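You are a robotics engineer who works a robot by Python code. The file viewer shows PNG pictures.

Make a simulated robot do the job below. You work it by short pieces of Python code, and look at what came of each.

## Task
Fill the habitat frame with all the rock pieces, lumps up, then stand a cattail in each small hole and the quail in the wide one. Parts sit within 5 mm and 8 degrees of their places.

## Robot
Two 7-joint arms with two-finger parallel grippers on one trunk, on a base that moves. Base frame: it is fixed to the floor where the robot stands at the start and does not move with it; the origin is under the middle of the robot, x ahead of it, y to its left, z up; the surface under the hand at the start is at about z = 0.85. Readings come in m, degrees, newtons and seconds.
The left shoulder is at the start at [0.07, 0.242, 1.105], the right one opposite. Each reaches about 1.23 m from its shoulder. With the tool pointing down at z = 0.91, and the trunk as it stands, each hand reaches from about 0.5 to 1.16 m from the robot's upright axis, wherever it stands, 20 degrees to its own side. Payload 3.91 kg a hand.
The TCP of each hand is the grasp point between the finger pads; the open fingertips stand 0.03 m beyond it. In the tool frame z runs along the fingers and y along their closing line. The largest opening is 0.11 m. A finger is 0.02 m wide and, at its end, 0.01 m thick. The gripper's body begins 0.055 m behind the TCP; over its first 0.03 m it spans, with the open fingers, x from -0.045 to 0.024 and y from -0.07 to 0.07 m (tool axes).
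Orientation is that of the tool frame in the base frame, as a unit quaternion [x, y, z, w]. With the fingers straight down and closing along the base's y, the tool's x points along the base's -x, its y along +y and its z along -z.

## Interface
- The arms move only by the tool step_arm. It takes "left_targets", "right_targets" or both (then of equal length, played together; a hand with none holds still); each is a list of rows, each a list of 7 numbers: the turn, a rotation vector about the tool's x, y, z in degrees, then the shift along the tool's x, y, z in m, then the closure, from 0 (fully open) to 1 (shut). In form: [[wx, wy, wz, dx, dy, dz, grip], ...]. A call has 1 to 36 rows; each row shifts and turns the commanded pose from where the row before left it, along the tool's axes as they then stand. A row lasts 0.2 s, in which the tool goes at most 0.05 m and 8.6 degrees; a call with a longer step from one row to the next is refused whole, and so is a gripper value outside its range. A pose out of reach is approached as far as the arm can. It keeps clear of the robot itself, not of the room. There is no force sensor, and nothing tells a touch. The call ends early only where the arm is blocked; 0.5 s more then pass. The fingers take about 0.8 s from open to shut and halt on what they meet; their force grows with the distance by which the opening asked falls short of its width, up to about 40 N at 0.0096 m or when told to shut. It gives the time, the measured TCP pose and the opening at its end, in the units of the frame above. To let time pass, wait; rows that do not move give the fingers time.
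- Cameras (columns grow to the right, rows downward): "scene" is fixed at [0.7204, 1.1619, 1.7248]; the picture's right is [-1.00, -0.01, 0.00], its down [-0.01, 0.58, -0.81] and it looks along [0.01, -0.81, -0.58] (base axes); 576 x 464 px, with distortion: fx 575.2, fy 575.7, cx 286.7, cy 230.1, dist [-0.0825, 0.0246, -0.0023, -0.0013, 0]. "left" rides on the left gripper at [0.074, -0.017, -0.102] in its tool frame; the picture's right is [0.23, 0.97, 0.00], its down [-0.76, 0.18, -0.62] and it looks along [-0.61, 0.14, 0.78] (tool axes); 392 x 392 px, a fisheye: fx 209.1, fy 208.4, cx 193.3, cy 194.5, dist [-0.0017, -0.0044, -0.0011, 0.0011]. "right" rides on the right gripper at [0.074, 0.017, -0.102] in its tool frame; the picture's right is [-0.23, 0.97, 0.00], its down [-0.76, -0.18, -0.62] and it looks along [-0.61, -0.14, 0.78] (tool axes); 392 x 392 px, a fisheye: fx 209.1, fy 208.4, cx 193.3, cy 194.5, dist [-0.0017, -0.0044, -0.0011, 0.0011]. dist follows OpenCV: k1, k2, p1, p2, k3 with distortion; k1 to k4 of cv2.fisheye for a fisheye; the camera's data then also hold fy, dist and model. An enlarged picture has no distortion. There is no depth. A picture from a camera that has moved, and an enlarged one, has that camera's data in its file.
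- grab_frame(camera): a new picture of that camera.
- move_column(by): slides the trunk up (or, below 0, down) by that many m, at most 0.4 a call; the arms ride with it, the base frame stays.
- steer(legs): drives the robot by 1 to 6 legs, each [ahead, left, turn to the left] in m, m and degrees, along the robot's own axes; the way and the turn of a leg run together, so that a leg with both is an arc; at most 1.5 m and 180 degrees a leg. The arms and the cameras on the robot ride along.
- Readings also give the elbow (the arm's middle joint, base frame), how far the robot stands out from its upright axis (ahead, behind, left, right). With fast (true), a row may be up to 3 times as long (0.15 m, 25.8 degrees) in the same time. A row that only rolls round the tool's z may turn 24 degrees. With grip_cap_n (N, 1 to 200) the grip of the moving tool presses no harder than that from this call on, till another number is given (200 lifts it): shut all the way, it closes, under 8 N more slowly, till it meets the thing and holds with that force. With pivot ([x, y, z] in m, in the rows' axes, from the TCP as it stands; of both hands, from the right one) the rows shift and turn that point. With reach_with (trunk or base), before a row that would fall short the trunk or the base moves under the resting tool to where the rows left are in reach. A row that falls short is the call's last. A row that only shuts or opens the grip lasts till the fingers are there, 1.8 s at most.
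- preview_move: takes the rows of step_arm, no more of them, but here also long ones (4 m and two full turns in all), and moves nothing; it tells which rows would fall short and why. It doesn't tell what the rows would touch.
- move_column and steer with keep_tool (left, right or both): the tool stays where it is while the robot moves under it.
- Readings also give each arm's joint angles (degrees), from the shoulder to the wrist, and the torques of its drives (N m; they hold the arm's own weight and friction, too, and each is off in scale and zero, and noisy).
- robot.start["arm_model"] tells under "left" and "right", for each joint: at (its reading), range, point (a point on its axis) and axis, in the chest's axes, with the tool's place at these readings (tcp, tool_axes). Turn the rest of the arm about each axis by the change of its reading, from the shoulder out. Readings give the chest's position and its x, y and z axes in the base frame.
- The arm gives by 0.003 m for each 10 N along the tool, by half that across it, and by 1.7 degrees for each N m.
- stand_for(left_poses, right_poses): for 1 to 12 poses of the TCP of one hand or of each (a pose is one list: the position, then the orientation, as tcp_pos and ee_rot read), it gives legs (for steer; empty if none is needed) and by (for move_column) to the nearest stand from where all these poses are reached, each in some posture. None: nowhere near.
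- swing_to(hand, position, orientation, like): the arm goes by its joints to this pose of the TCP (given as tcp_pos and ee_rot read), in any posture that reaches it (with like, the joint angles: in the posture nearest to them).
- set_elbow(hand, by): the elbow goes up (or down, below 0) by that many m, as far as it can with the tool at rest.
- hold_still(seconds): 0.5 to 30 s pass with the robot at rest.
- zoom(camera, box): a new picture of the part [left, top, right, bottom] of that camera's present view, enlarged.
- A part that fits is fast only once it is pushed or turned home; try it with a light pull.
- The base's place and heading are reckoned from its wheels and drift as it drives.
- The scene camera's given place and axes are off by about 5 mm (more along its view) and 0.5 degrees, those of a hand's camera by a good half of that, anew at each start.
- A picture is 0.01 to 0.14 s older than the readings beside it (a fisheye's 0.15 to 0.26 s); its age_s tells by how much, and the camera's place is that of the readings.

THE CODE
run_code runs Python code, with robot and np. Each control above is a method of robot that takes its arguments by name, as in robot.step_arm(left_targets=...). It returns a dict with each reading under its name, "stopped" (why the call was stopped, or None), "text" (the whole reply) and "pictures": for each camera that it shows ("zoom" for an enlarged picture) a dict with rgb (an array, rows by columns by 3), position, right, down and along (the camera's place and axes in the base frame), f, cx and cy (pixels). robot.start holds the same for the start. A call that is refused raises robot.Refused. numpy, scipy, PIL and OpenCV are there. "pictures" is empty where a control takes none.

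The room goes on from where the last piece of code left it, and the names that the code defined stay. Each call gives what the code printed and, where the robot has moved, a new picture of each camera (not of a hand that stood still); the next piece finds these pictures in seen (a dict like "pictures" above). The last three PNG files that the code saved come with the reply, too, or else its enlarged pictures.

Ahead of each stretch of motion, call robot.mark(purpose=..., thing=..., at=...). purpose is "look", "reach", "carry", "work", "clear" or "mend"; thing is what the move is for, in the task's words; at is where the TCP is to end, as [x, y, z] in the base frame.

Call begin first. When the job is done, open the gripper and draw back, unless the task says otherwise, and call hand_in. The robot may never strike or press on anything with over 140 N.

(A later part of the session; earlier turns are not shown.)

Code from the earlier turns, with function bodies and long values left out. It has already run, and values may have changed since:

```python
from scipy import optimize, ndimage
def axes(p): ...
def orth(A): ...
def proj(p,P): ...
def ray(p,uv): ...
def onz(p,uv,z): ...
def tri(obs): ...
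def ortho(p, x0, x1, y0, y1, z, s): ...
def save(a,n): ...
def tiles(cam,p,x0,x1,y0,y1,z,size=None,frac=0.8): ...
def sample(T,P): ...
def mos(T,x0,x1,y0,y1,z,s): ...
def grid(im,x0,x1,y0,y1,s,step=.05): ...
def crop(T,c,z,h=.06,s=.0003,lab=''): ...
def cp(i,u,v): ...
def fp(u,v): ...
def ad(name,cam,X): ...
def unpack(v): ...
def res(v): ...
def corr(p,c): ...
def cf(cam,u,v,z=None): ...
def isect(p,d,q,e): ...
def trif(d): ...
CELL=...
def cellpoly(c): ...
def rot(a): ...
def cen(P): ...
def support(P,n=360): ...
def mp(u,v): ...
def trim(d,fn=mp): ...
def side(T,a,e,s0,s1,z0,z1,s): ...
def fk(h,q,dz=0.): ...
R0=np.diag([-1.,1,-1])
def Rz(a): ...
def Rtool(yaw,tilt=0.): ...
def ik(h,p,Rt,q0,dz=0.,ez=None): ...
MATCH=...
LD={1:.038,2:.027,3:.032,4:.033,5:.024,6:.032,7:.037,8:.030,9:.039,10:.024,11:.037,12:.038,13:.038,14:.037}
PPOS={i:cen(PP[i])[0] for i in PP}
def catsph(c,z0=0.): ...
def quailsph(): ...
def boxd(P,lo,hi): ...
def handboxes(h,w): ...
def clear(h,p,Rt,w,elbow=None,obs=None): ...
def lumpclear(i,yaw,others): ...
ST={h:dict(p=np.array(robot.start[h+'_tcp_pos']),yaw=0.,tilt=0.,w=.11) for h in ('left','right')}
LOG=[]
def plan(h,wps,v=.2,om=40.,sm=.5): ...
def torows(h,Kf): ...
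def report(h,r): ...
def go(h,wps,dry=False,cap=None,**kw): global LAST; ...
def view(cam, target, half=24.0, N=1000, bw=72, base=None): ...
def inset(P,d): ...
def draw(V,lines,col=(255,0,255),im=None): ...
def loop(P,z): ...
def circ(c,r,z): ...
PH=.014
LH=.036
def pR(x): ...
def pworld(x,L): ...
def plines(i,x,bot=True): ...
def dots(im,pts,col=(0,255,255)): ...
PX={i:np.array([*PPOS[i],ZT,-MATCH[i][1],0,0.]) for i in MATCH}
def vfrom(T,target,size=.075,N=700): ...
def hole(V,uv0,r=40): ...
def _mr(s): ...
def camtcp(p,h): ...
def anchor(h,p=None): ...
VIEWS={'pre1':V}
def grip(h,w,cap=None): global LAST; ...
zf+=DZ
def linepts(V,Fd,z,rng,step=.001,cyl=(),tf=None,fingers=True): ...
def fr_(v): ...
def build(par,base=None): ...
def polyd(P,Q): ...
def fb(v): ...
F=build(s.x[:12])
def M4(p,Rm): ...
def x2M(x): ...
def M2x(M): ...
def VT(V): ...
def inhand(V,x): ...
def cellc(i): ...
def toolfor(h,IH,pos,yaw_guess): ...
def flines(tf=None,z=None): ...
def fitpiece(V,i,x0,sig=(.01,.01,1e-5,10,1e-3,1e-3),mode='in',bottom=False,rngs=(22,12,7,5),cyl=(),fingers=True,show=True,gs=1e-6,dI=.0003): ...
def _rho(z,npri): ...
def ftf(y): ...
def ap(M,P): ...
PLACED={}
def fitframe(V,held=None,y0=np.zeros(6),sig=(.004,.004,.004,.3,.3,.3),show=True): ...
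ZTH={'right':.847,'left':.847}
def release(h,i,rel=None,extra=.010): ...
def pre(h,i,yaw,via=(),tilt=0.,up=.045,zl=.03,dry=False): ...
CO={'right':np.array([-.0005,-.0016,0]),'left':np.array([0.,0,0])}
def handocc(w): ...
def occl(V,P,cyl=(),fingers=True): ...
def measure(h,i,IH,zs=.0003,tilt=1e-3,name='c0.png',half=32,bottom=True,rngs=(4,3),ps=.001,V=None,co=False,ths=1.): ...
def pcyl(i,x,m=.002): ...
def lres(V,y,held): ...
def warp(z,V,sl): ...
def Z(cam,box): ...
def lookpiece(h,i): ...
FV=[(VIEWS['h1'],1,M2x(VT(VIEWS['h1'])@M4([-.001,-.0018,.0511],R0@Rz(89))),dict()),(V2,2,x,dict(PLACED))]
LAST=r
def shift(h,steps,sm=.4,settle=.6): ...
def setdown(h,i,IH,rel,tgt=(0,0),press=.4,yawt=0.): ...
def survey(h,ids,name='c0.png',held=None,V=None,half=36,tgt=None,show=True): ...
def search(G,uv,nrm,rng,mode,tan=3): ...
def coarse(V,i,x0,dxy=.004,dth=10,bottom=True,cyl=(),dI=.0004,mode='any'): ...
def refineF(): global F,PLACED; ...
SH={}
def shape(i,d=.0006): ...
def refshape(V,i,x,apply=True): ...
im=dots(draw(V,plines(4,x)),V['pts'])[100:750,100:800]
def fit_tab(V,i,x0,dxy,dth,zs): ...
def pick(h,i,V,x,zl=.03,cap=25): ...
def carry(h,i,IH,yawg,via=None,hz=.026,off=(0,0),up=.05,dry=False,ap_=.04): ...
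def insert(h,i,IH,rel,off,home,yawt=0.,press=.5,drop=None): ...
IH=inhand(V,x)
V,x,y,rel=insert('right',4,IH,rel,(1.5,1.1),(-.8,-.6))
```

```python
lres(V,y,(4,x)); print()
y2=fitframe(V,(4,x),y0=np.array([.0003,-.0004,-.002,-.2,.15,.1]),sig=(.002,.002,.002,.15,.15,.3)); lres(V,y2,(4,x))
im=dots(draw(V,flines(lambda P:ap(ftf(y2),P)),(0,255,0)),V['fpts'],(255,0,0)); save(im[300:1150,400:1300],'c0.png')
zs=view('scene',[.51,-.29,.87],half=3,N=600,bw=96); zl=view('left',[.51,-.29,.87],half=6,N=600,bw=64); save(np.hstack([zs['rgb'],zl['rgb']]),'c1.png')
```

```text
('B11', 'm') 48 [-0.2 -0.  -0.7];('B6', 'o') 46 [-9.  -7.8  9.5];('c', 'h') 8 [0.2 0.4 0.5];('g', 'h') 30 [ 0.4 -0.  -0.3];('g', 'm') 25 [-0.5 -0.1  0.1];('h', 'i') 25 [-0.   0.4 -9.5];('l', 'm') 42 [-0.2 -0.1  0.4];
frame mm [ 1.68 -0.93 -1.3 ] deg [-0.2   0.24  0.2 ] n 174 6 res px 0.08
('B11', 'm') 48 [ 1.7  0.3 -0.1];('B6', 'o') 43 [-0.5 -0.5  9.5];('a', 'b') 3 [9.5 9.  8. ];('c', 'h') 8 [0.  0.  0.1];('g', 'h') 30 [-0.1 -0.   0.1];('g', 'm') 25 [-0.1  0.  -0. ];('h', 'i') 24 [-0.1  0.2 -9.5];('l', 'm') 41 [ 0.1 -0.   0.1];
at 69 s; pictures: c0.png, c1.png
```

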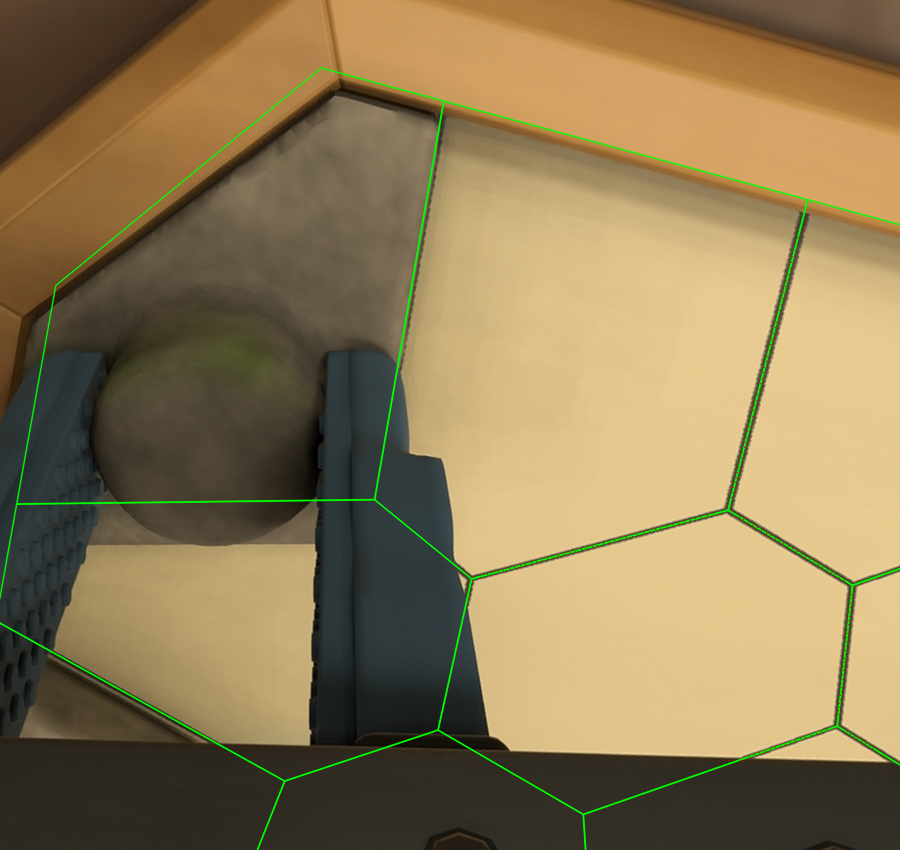

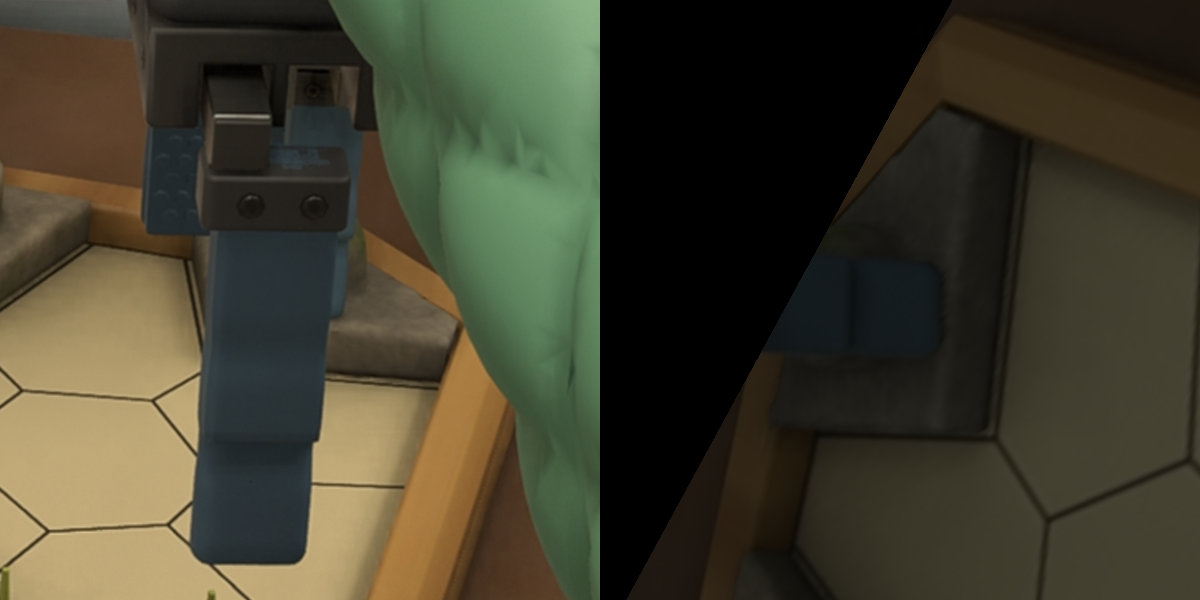

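```python
HE={'right':dict(t=np.array([.0013,-.0012]),w=np.array([-.0002,.0007,-.0015]),r=np.array([-.22,.17]),rz=.2,sig=[.0012]*3+[.13,.13,.2]),'left':dict(t=np.zeros(2),w=np.array([0,0,-.001]),r=np.zeros(2),rz=0.,sig=[.003]*3+[.3]*3)}
def fprior(V):
    h=V['cam']; H=HE[h]; Rt=VT(V)[:3,:3]; a=np.arctan2(-Rt[0,1],Rt[1,1]); return np.r_[H['w']+np.r_[rot(a)@H['t'],0],rot(a)@H['r'],H['rz']],np.array(H['sig'])
def occupied():
    out=set()
    for j in PLACED:
        n=CELL[MATCH[j][0]].split(); out|={tuple(sorted(e)) for e in zip(n,n[1:]+n[:1])}
    return out
def fitframe(V,held=None,y0=None,sig=None,show=True):
    if y0 is None: y0,sig=fprior(V)
    y=np.array(y0,float); occ=occupied()
    for rng in (24,12,6,5):
        M=ftf(y); cyl=[]
        for j,xj in PLACED.items(): cyl+=pcyl(j,M2x(M@x2M(xj)))
        if held: cyl+=pcyl(*held)
        o={e:v for e,v in linepts(V,F,zf,rng,cyl=cyl,tf=lambda P:ap(M,P)).items() if e not in occ}
        if not o: print('no lines'); V['fpts']=np.zeros((0,2)); return y
        P,m,nr=[np.vstack([v[k] for v in o.values()]) for k in range(3)]; sp=2 if rng>10 else .8
        def rho(z):
            if rng>10: return _rho(z,6)
            r=np.array([np.log1p(z),1/(1+z),-1/(1+z)**2]); r[0,-6:]=z[-6:]; r[1,-6:]=1; r[2,-6:]=0; return r
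        s=optimize.least_squares(lambda y:np.r_[((proj(V,ap(ftf(y),P))-m)*nr).sum(1)/sp,(y-y0)/sig],y,loss=rho,x_scale=[.001]*3+[1]*3); y=s.x
    if show: print('frame mm',np.round(y[:3]*1000,2),'deg',np.round(y[3:],2),'n',len(P),len(o),'res px %.2f'%(np.median(np.abs(s.fun[:-6]))*sp))
    V['fpts']=m; return y
def lookpiece(h,i,zl=.03):
    V=view(h,np.r_[PPOS[i],.865],half=21,N=900); x0=PX[i].copy(); T=VT(V); x0[2]=T[2,3]-(np.mean([T[2,3],LAST[h+'_tcp_pos'][2],LAST[h+'_tcp_pos'][2]])-ZTH[h])
    x=fit_tab(V,i,x0,.007,3,.0007); VIEWS['pre%d'%i]=V
    if 'B' in CELL[MATCH[i][0]]:
        x=refshape(V,i,x); x=fitpiece(V,i,x,sig=(.003,.003,.0003,3,1e-3,1e-3),mode='tab',bottom=True,rngs=(5,4))
    d=x[:3]-T[:3,3]; print('piece minus tcp mm',np.round(d*1000,1),'map diff',np.round((x[:2]-PPOS[i])*1000,1))
    save(dots(draw(V,plines(i,x)),V['pts'])[120:770,100:800],'c0.png'); return V,x
V,x,y,rel=measure('right',4,IH,bottom=False,V=V,name='c2.png')
release('right',4,rel)
V,x=pre('right',6,0,via=[dict(p=[.54,-.12,.985])])
```

```text
piece 4 [ 0.5121 -0.2918  0.8632] [ 0.18  0.26 -0.15] edges 0:-0.48(5) 1:-0.21(1) 2:-0.02(52) 3:-0.10(10) 4:-0.03(31)
frame mm [ 1.68 -0.93 -1.3 ] deg [-0.22  0.2   0.19] n 174 6 res px 0.07
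in hand [ 1.32 -1.26 51.6 ] REL mm [-0.15 -0.52  0.47] deg [-0.02  0.48 -0.35] tcp(map)-aim [-1.55 -1.52  0.1 ]
right t 69.9 stopped None pos [0.5111, -0.2926, 0.9145] err mm [-1.6 -4.2 -0.9] rot err [ 0.   -0.23  0.12] w 0.0412 
  q [87.8, 70.7, -87.8, 139.1, -91.0, 90.5, -112.0] elbow [0.2833, -0.7405, 1.1013] chest [0.0097, -0.0009, 1.1086] tq [33.95, 2.7, 17.55, 0.87, 0.53, -0.14, 0.43]
rows 15 clear [0.031 0.491] every row is in reach
right t 74.0 stopped None pos [0.5678, 0.0319, 0.9254] err mm [ 0.1 -2.  -2.6] rot err [-0.23  0.    0.  ] w 0.0519 
  q [91.6, 28.8, -89.4, 123.5, -88.5, 90.5, -85.3] elbow [0.5641, -0.4698, 1.1149] chest [0.0115, 0.0012, 1.1037] tq [55.08, 1.71, 21.19, 0.8, 0.52, -0.09, 0.38]
piece 6 [0.5701 0.0305 0.8466] [95.68  0.   -0.  ] edges 0:0.24(43) 1:-0.31(14) 2:0.01(82) 3:0.09(40) 4:-0.08(38) 13:-0.06(40)
shape 6 [5.70300e-01 3.04000e-02 8.46500e-01 9.54286e+01] {'B12-B13': [-0.13, 0.29], 'B13-B14': [0.28, 0.0]} res 0.058
piece 6 [0.5703 0.0304 0.8466] [95.37  0.   -0.  ] edges 0:0.11(43) 1:-0.42(13) 2:0.05(83) 3:0.07(40) 4:0.02(38) 13:-0.09(40)
piece minus tcp mm [  1.8  -0.4 -78. ] map diff [ 2.1 -4. ]
at 74 s; pictures: scene, right, c2.png, c0.png
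```

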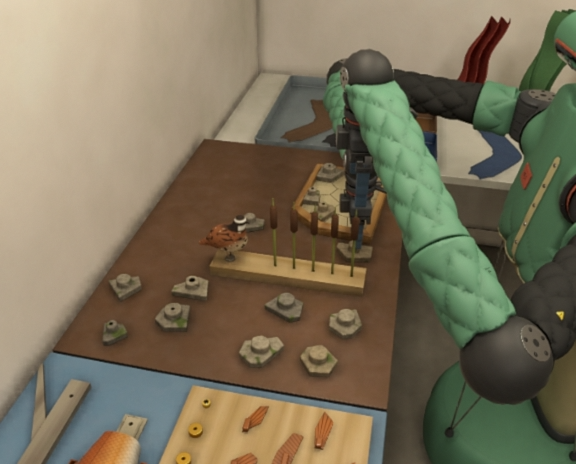

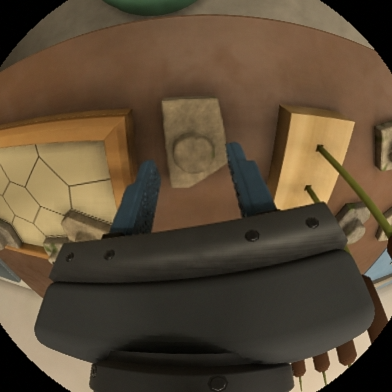

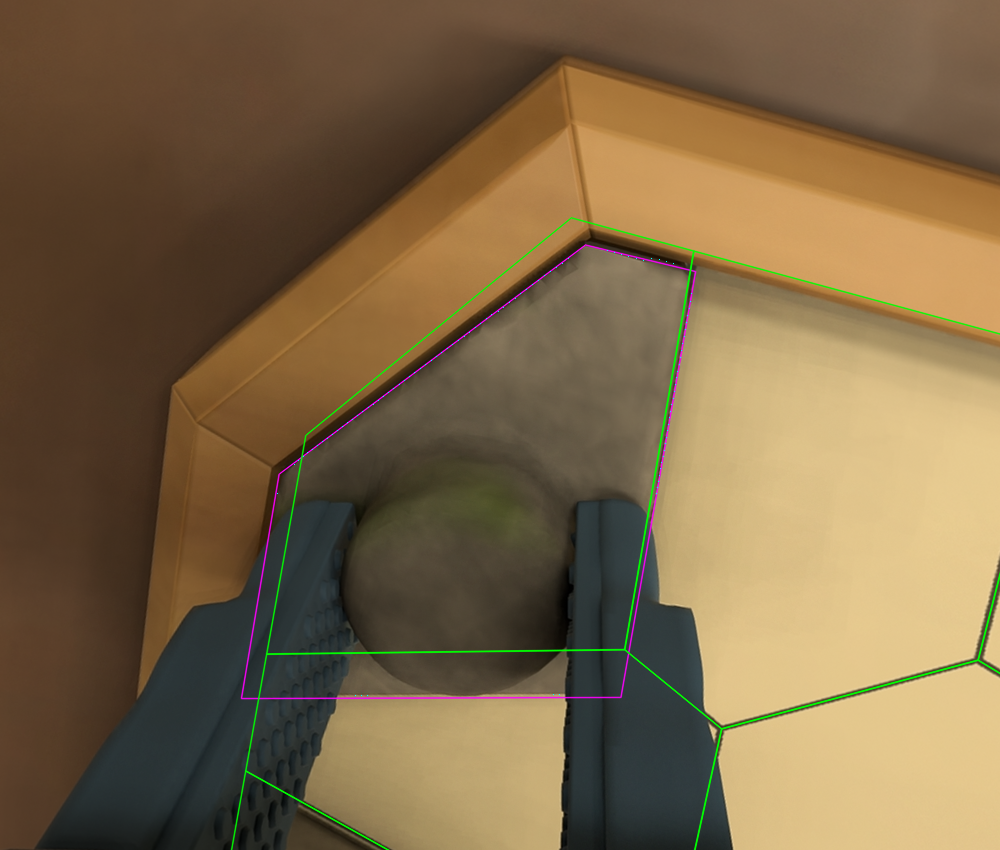

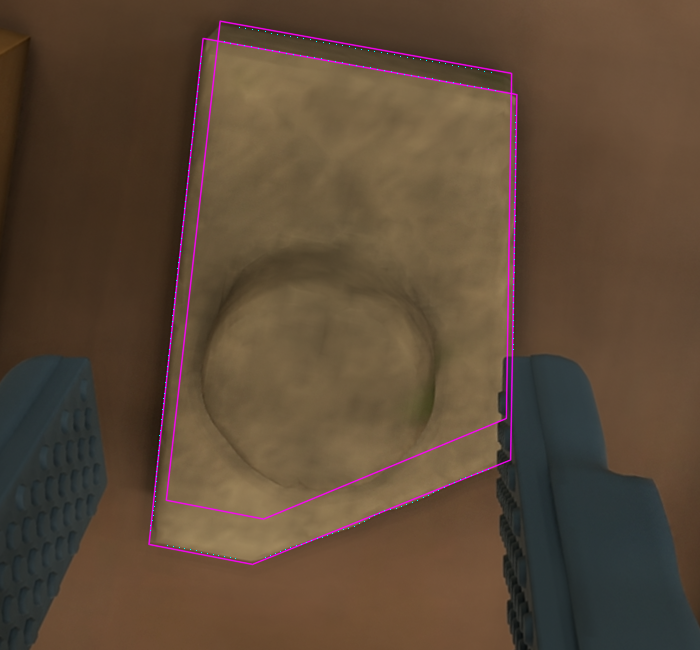

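```python
def go(h,wps,dry=False,cap=None,minclear=.012,**kw):
    global LAST
    Kf=plan(h,wps,**kw); rows=torows(h,Kf)
    if dry:
        cl=np.array([clear(h,k[:3],Rtool(k[3],k[4]),max(k[5],.03)) for k in Kf]); tx=robot.preview_move(**{h+'_targets':rows[:36]})['text']
        print('rows',len(rows),'clear',np.round(cl.min(0),3),tx); assert cl.min()>minclear and 'every row is in reach' in tx; return Kf
    n=int(np.ceil(len(rows)/36)); cuts=[36*a for a in range(n)]+[len(rows)]
    for a,b in zip(cuts,cuts[1:]):
        ex={} if cap is None else dict(grip_cap_n=cap)
        r=robot.step_arm(**{h+'_targets':rows[a:b]},**ex); k=Kf[b-1]
        ST[h]=dict(p=k[:3].copy(),yaw=k[3],tilt=k[4],w=k[5]); LAST=r; LOG.append((h,dict(ST[h]),{x:y for x,y in r.items() if x!='pictures'}))
        if r['stopped'] or 'short' in r['text']:
            report(h,r); print(r['text']); raise RuntimeError('stopped')
    report(h,r); return r
IH=pick('right',6,V,x)
carry('right',6,IH,-95,via=[dict(p=[.555,-.04,.975],yaw=-15)],off=(.8,-1.8))
V,x,y,rel=measure('right',6,IH,co=True); FV.append((V,6,x,dict(PLACED)))
```

```text
right t 75.9 stopped None pos [0.5681, 0.0333, 0.8988] err mm [-0.2 -1.6  0.8] rot err [-0.11  0.    0.  ] w 0.0519 
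  q [89.8, 28.6, -90.8, 123.3, -91.1, 89.4, -85.3] elbow [0.5639, -0.4685, 1.0982] chest [0.0113, 0.0012, 1.1038] tq [52.41, 2.51, 19.4, 0.86, 0.3, -0.14, 0.39]
piece 6 [0.5702 0.0319 0.8465] [95.36  0.   -0.  ] edges 0:0.18(36) 1:-0.27(13) 2:0.01(83) 3:0.15(40) 4:-0.08(26) 13:-0.13(40)
right t 77.3 stopped None pos [0.5684, 0.0333, 0.8989] err mm [ 0.1 -1.6  0.9] rot err [-0.11  0.    0.  ] w 0.0308 
  q [89.7, 28.6, -90.8, 123.3, -91.1, 89.4, -85.3] elbow [0.5639, -0.4685, 1.0982] chest [0.0112, 0.0012, 1.1037] tq [52.7, 3.04, 18.53, 1.13, 0.36, -0.1, 0.41]
piece 6 [0.5703 0.0308 0.8465] [ 9.565e+01  1.000e-02 -1.000e-02] edges 0:0.24(23) 1:-0.22(9) 2:-0.01(35) 3:0.14(40) 4:-0.05(26) 13:-0.14(40)
z [0.8988 0.898  0.8979 0.8979 0.8989] in hand [-1.3  -1.51 51.48]
rows 25 clear [0.03  0.467] every row is in reach
right t 82.4 stopped None pos [0.552, -0.0851, 0.9378] err mm [-0.3 -0.5 -2.1] rot err [-0.15  0.17  0.29] w 0.0308 
  q [94.9, 42.8, -91.2, 131.2, -86.3, 89.5, 3.8] elbow [0.4927, -0.5828, 1.1367] chest [0.0097, 0.002, 1.1002] tq [50.66, 0.74, 19.59, 0.09, 0.44, -0.26, 0.42]
piece 6 [ 0.5508 -0.0872  0.8866] [ 0.19 -0.46  0.02] edges 0:0.13(24) 1:-0.24(9) 2:0.00(36) 3:0.13(40) 4:-0.03(26) 13:-0.12(40)
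frame mm [-1.11 -1.45 -0.53] deg [0.17 0.16 0.15] n 140 6 res px 0.09
in hand [-1.32 -1.49 51.57] REL mm [ 2.25 -1.68 23.24] deg [ 0.04 -0.64 -0.14] tcp(map)-aim [ 1.36  0.64 -1.68]
at 82 s; pictures: scene, right, c1.png, c0.png
```

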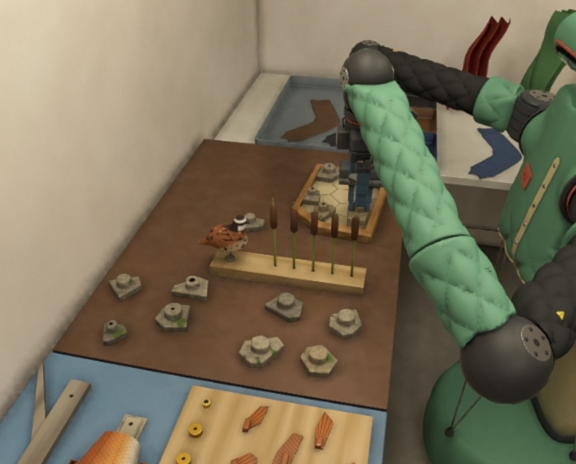

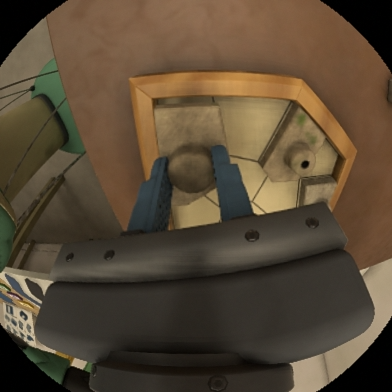

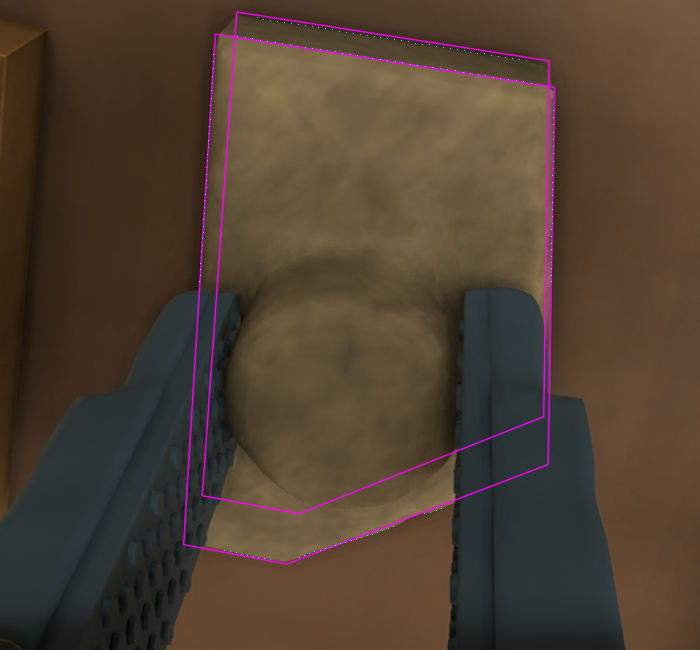

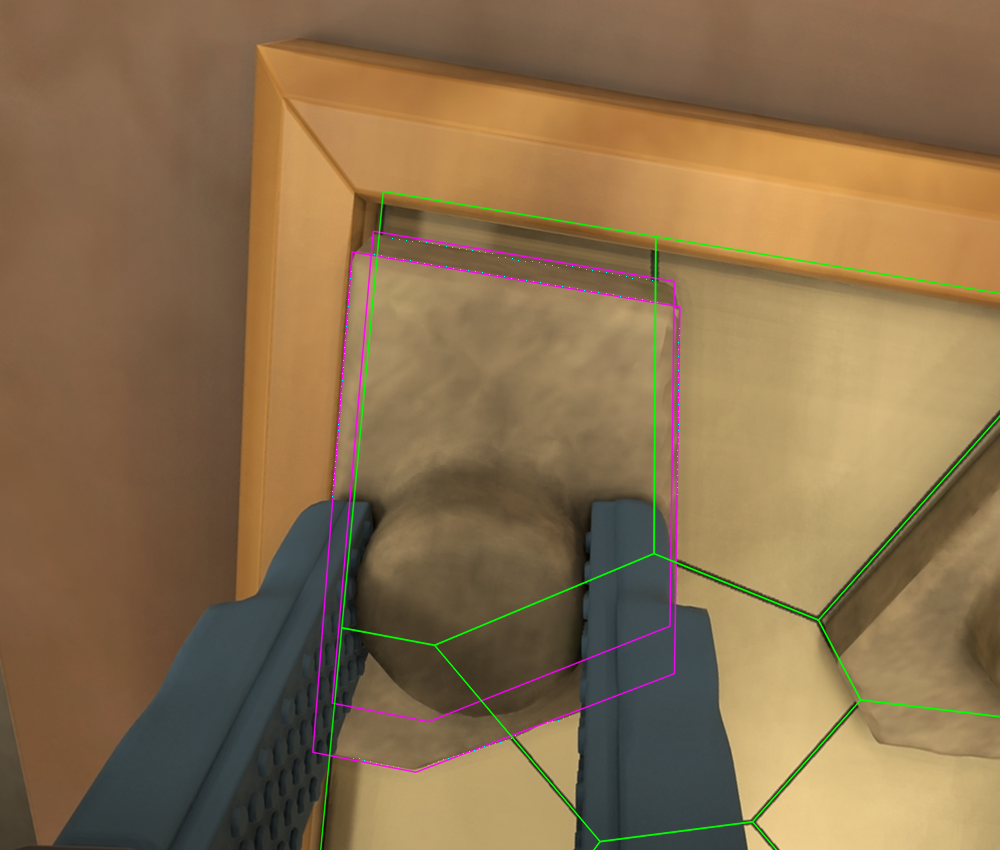

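```python
IH=inhand(V,x)
V,x,y,rel=insert('right',6,IH,rel,(1.0,-1.9),(-.47,.87))
```

```text
right t 85.3 stopped None pos [0.5493, -0.0828, 0.9141] err mm [-0.3 -0.8 -2.1] rot err [-0.15  0.17  0.32] w 0.0308 
  q [93.3, 42.6, -92.9, 131.5, -89.0, 88.2, 4.3] elbow [0.4918, -0.5821, 1.1274] chest [0.0096, 0.0006, 1.1036] tq [50.92, 1.61, 19.81, 1.31, 0.36, -0.2, 0.47]
piece 6 [ 0.5475 -0.0842  0.8643] [ 0.28 -0.34  0.02] edges 0:0.28(23) 1:-0.22(9) 2:0.13(36) 3:0.02(40) 4:0.10(26)
frame mm [-1.71 -0.35 -0.81] deg [0.18 0.21 0.19] n 85 3 res px 0.08
in hand [-1.   -1.69 51.23] REL mm [-0.32  0.14  1.26] deg [ 0.08 -0.52 -0.19] tcp(map)-aim [ 1.64 -0.53 -0.25]
at 85 s; pictures: scene, right, c0.png
```

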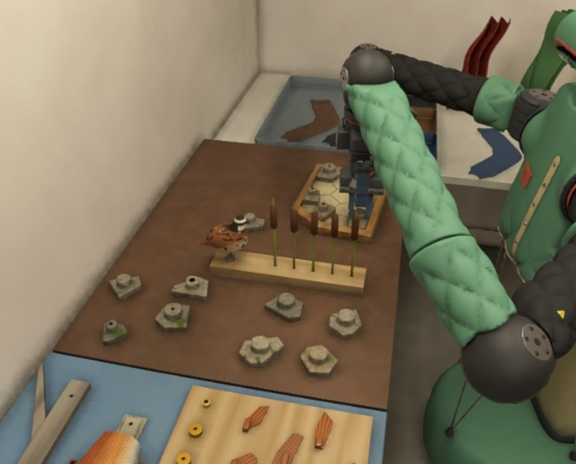

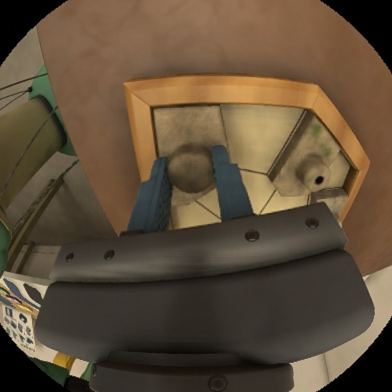

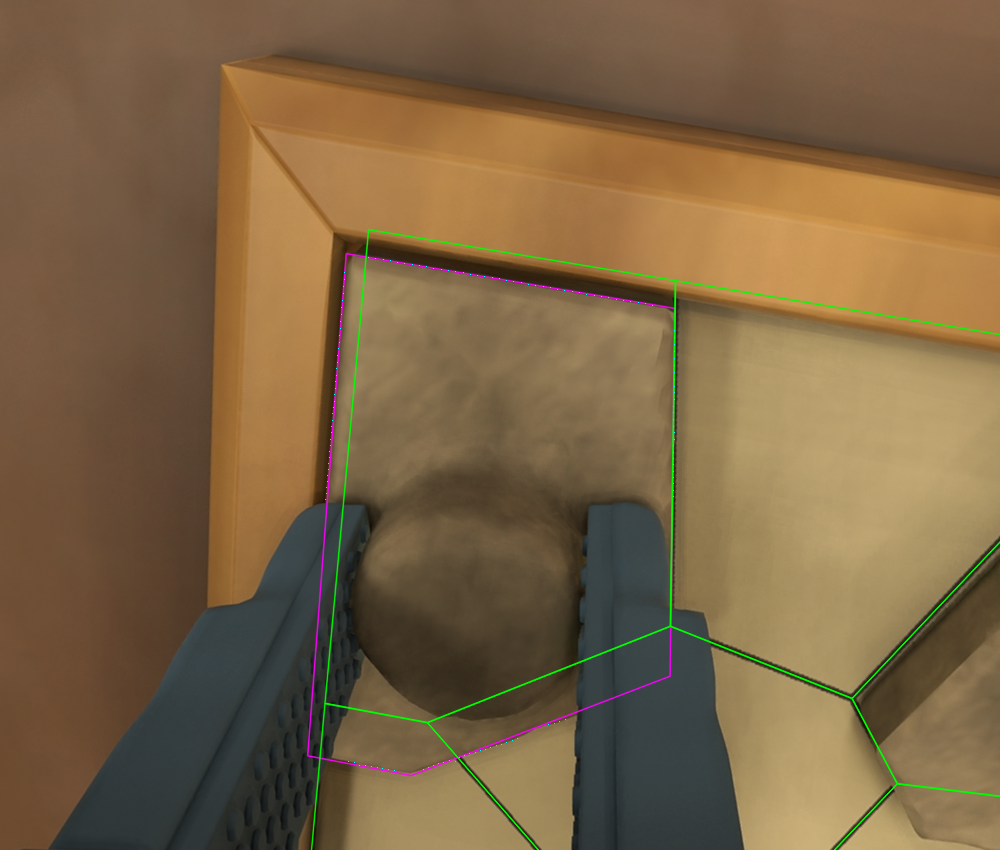

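```python
robot.mark(purpose='work',thing='rock piece',at=(ST['right']['p']+[-.0006,.0013,-.0015]).tolist())
shift('right',[(-.6,1.3,-.6,0,.005),(-.6,1.3,-1.5,0,.005)],settle=.4)
V,x,y,rel=measure('right',6,IH,bottom=False,name='c2.png')
assert np.abs(rel[:3]).max()<2
release('right',6,rel)
V,x=pre('right',3,-115,via=[dict(p=[.70,-.10,.99])])
```

```text
right t 86.8 stopped None pos [0.549, -0.0811, 0.9152] err mm [ 0.  -0.4  0.5] rot err [-0.15  0.17  0.24] w 0.0308 
  q [93.3, 42.4, -92.9, 131.4, -89.0, 88.2, 4.5] elbow [0.4939, -0.5785, 1.1257] chest [0.0095, 0.0003, 1.1037] tq [49.46, 0.27, 19.84, 0.31, 0.36, -0.63, 0.33]
piece 6 [ 0.5482 -0.0842  0.8628] [ 0.07 -0.38  0.13] edges 0:0.26(23) 1:-0.13(9) 2:-0.00(36) 3:0.02(40) 4:-0.05(26)
frame mm [-1.07 -1.1  -1.76] deg [0.22 0.18 0.15] n 86 3 res px 0.08
in hand [-1.22 -1.48 51.54] REL mm [-0.33  0.89  0.63] deg [-0.08 -0.59 -0.05] tcp(map)-aim [ 2.17 -0.78  0.92]
right t 87.6 stopped None pos [0.549, -0.0808, 0.9148] err mm [ 0.  -0.1  0.1] rot err [0.17 0.15 0.16] w 0.0409 
  q [93.1, 42.6, -92.7, 131.5, -89.0, 87.9, 4.4] elbow [0.4942, -0.5816, 1.13] chest [0.0094, 0.0008, 1.1036] tq [48.49, 2.69, 19.05, 0.41, 0.44, -0.29, 0.32]
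rows 14 clear [0.078 0.196] every row is in reach
right t 91.0 stopped None pos [0.8363, -0.086, 0.9266] err mm [ 0.6 -2.4 -1.4] rot err [ 0.    0.   -0.32] w 0.0513 
  q [93.4, 32.5, -92.3, 92.8, -87.6, 89.0, -4.6] elbow [0.5446, -0.502, 1.1296] chest [0.0119, 0.0013, 1.103] tq [65.21, 1.02, 23.04, 0.5, 0.41, -0.18, 0.37]
piece 3 [ 0.8331 -0.084   0.8467] [-102.62    0.     -0.  ] edges 0:-0.27(17) 1:-0.07(15) 2:0.00(46) 3:0.21(33) 4:0.01(23) 5:0.23(3) 13:-0.17(33)
piece minus tcp mm [ -3.4   2.4 -81.1] map diff [-3.1 -0.9]
at 91 s; pictures: scene, right, c2.png, c0.png
```

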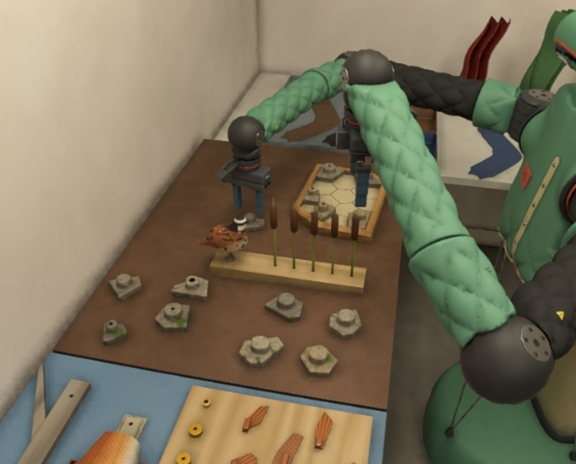

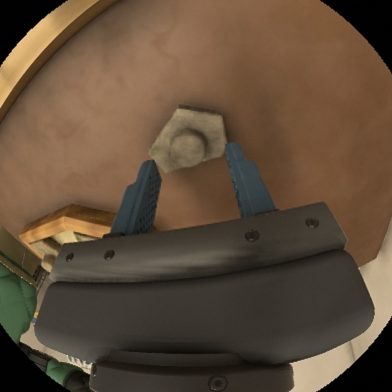

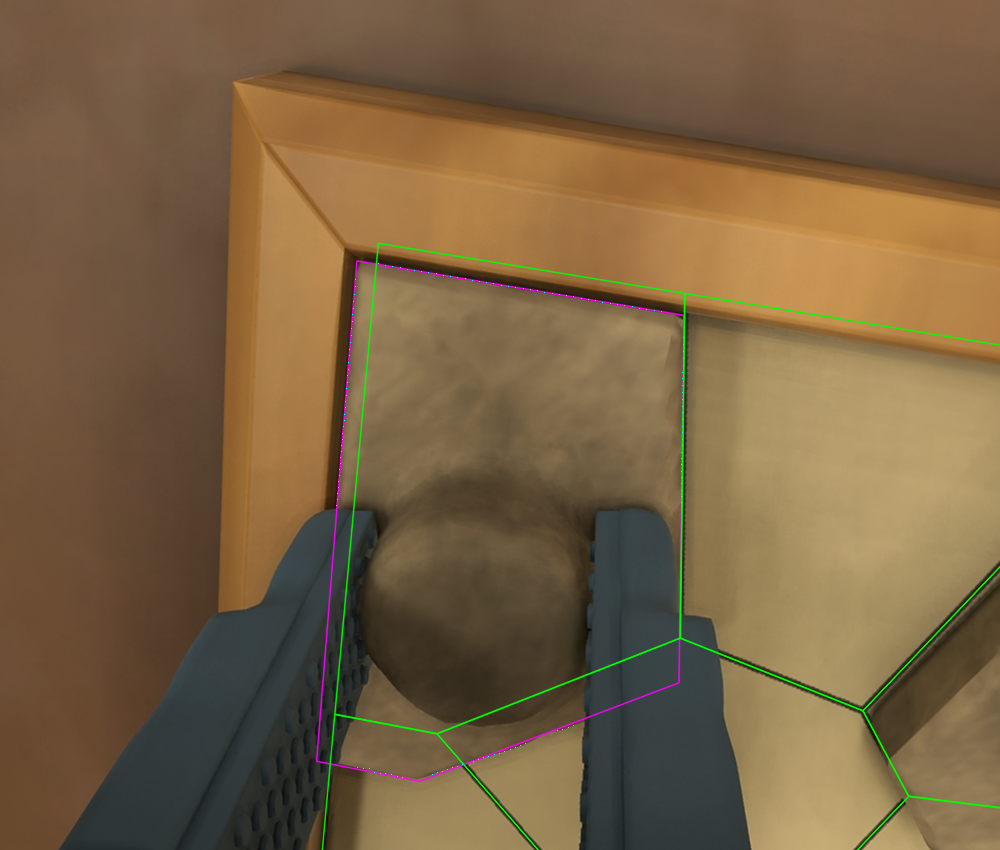

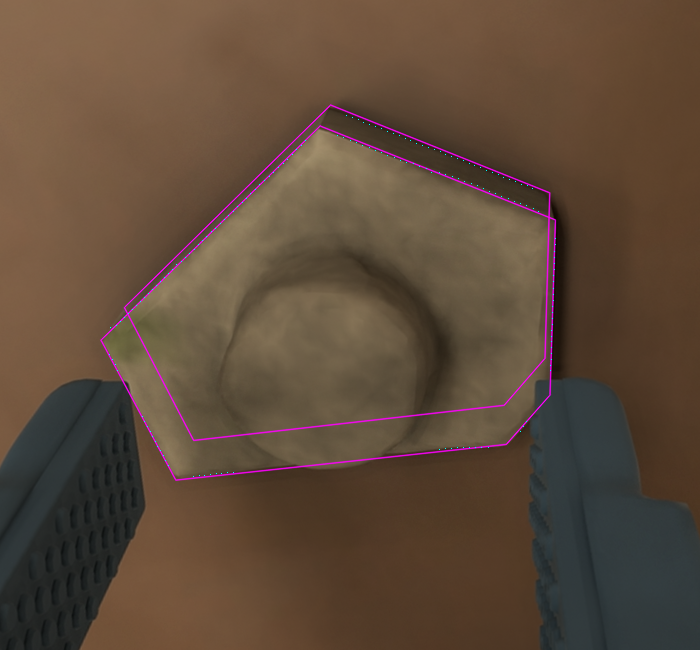

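```python
IH=pick('right',3,V,x)
carry('right',3,IH,-13,off=(.5,-.5),hz=.027,ap_=.045)
V,x,y,rel=measure('right',3,IH,co=True); FV.append((V,3,x,dict(PLACED)))
V,y=survey('right',[2,5],held=(3,x),V=V,name='c2.png')
```

```text
right t 92.2 stopped None pos [0.8335, -0.0832, 0.8978] err mm [-0.6 -2.5 -0.2] rot err [ 0.    0.   -0.07] w 0.0513 
  q [91.7, 32.4, -93.0, 93.1, -89.2, 87.4, -4.2] elbow [0.5463, -0.5019, 1.1154] chest [0.0119, 0.0012, 1.103] tq [61.34, 2.36, 21.23, 0.59, -0.08, -0.22, 0.4]
piece 3 [ 0.8318 -0.0829  0.8459] [-102.27    0.     -0.  ] edges 0:-0.39(11) 1:-0.33(3) 2:0.05(36) 3:0.06(33) 4:0.07(9) 13:-0.13(33)
right t 93.4 stopped None pos [0.8337, -0.0833, 0.8979] err mm [-0.4 -2.6 -0.1] rot err [ 0.1   0.06 -0.07] w 0.0296 
  q [91.7, 32.4, -93.0, 93.0, -89.1, 87.5, -4.3] elbow [0.5463, -0.5019, 1.1154] chest [0.0114, 0.0013, 1.103] tq [60.46, 2.29, 20.49, 1.01, 0.46, -0.25, 0.4]
piece 3 [ 0.8314 -0.0826  0.8483] [-1.0275e+02  1.0000e-02  8.0000e-02] edges 1:-0.35(1) 2:0.01(45) 3:0.03(33) 4:0.13(22) 12:0.10(46) 13:-0.13(33)
z [0.8978 0.898  0.8993 0.8994 0.8979] in hand [-0.15 -1.65 51.13]
rows 26 clear [0.059 0.198] every row is in reach
right t 98.7 stopped None pos [0.628, -0.187, 0.9387] err mm [ 1.  -3.3 -1.9] rot err [-0.13 -0.1   0.05] w 0.0295 
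  q [92.9, 52.7, -89.1, 124.6, -87.3, 91.7, -95.7] elbow [0.4259, -0.6497, 1.1192] chest [0.0096, 0.0002, 1.0989] tq [48.94, 0.87, 21.23, 0.22, 0.43, -0.16, 0.41]
piece 3 [ 0.6274 -0.1904  0.8885] [-0.1  -0.13 -0.08] edges 1:-0.35(1) 2:-0.29(37) 3:0.02(33) 4:0.03(22) 12:0.08(46) 13:-0.00(33)
frame mm [ 1.39 -2.2  -0.76] deg [-0.25  0.18  0.19] n 340 12 res px 0.11
in hand [-0.15 -1.53 51.1 ] REL mm [-0.39 -3.63 26.02] deg [-0.28  0.12 -0.26] tcp(map)-aim [-1.09 -3.29 -0.  ]
frame mm [ 1.39 -2.2  -0.76] deg [-0.25  0.18  0.19] n 340 12 res px 0.11
piece 2 [ 0.6443 -0.1201  0.8622] [-0.58 -0.25  0.18] edges 0:0.18(31) 1:0.14(24) 2:0.32(16) 3:0.06(57) 4:0.43(26)
  placed 2 [ 0.24 -0.06] -0.77 pts 154
piece 5 [ 0.6732 -0.1968  0.8624] [-1.75 -0.25  0.18] edges 0:0.00(14)
  placed 5 [2.51 0.86] -1.94 pts 14
at 99 s; pictures: scene, right, c1.png, c0.png, c2.png
```

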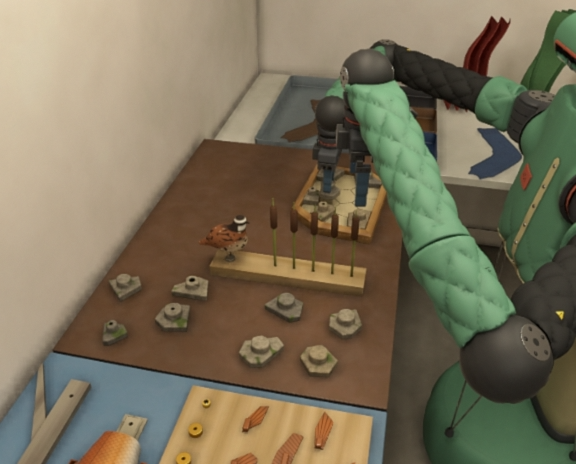

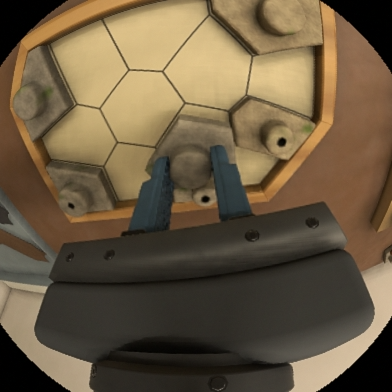

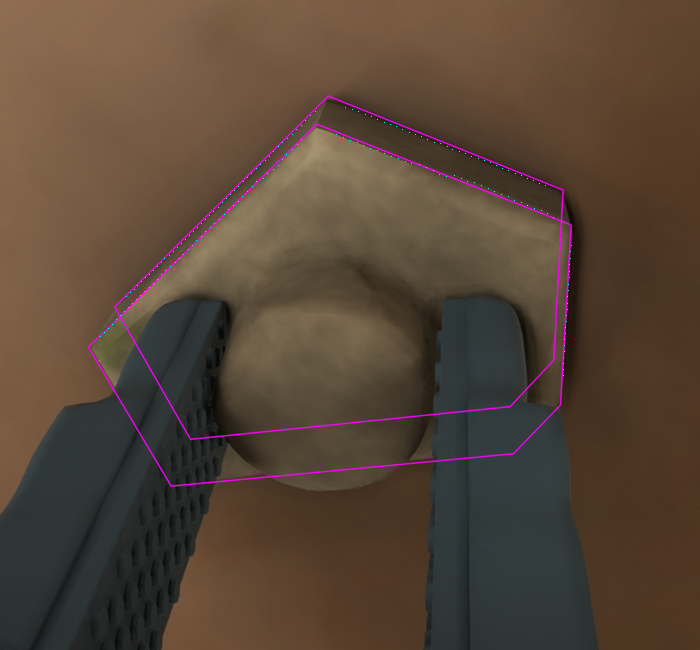

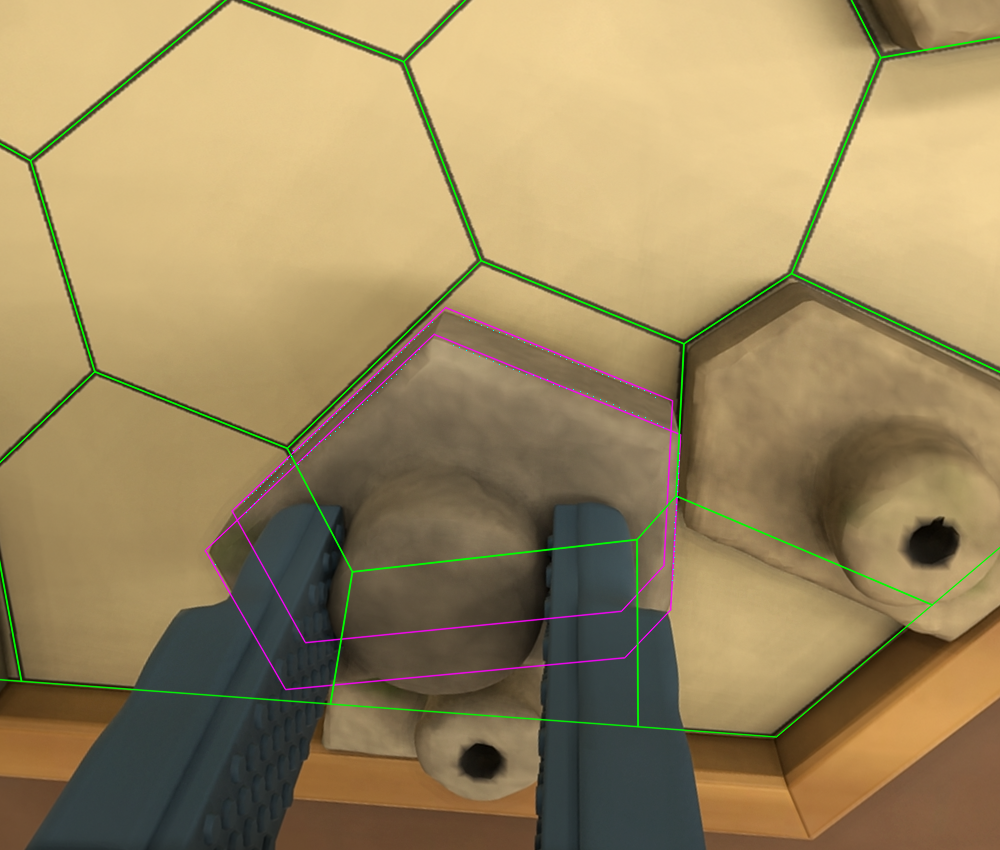

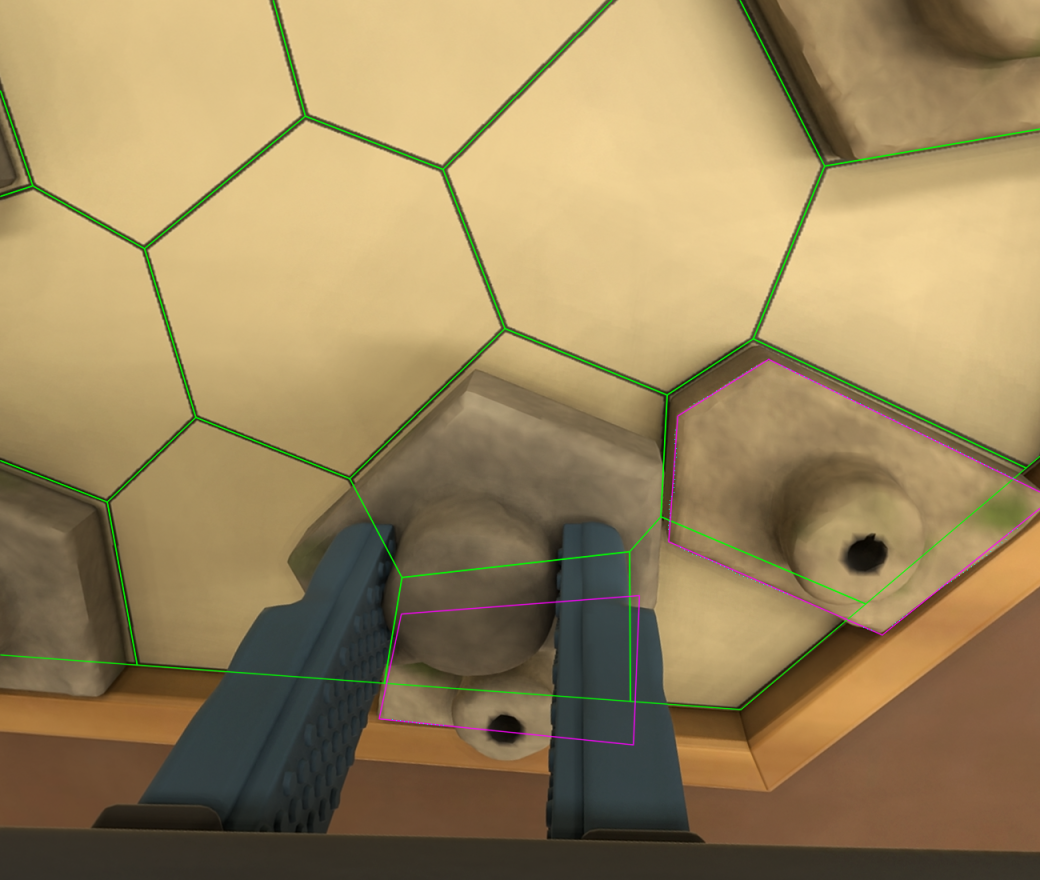

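```python
IH=inhand(V,x)
V,x,y,rel=insert('right',3,IH,rel,(-.9,-1.9),(0.1,-.2),press=.8)
```

```text
right t 101.6 stopped None pos [0.6271, -0.1831, 0.9134] err mm [-0.4 -2.9 -0.3] rot err [-0.11  0.01 -0.12] w 0.0295 
  q [91.0, 52.1, -89.9, 124.5, -89.5, 90.4, -95.3] elbow [0.432, -0.6472, 1.1049] chest [0.0086, 0.0012, 1.0991] tq [46.66, 1.06, 19.26, 0.72, 0.03, -0.6, 0.47]
piece 3 [ 0.6273 -0.1853  0.8631] [-0.12 -0.03 -0.02] edges 1:-0.35(1) 2:0.05(45) 3:0.03(33) 4:-0.03(22)
frame mm [ 1.48 -1.49 -0.36] deg [-0.02  0.17  0.23] n 282 10 res px 0.29
in hand [-0.25 -1.55 51.16] REL mm [-0.43  0.88  0.2 ] deg [-0.34 -0.01 -0.19] tcp(map)-aim [-1.66 -2.06  1.06]
at 102 s; pictures: scene, right, c0.png
```

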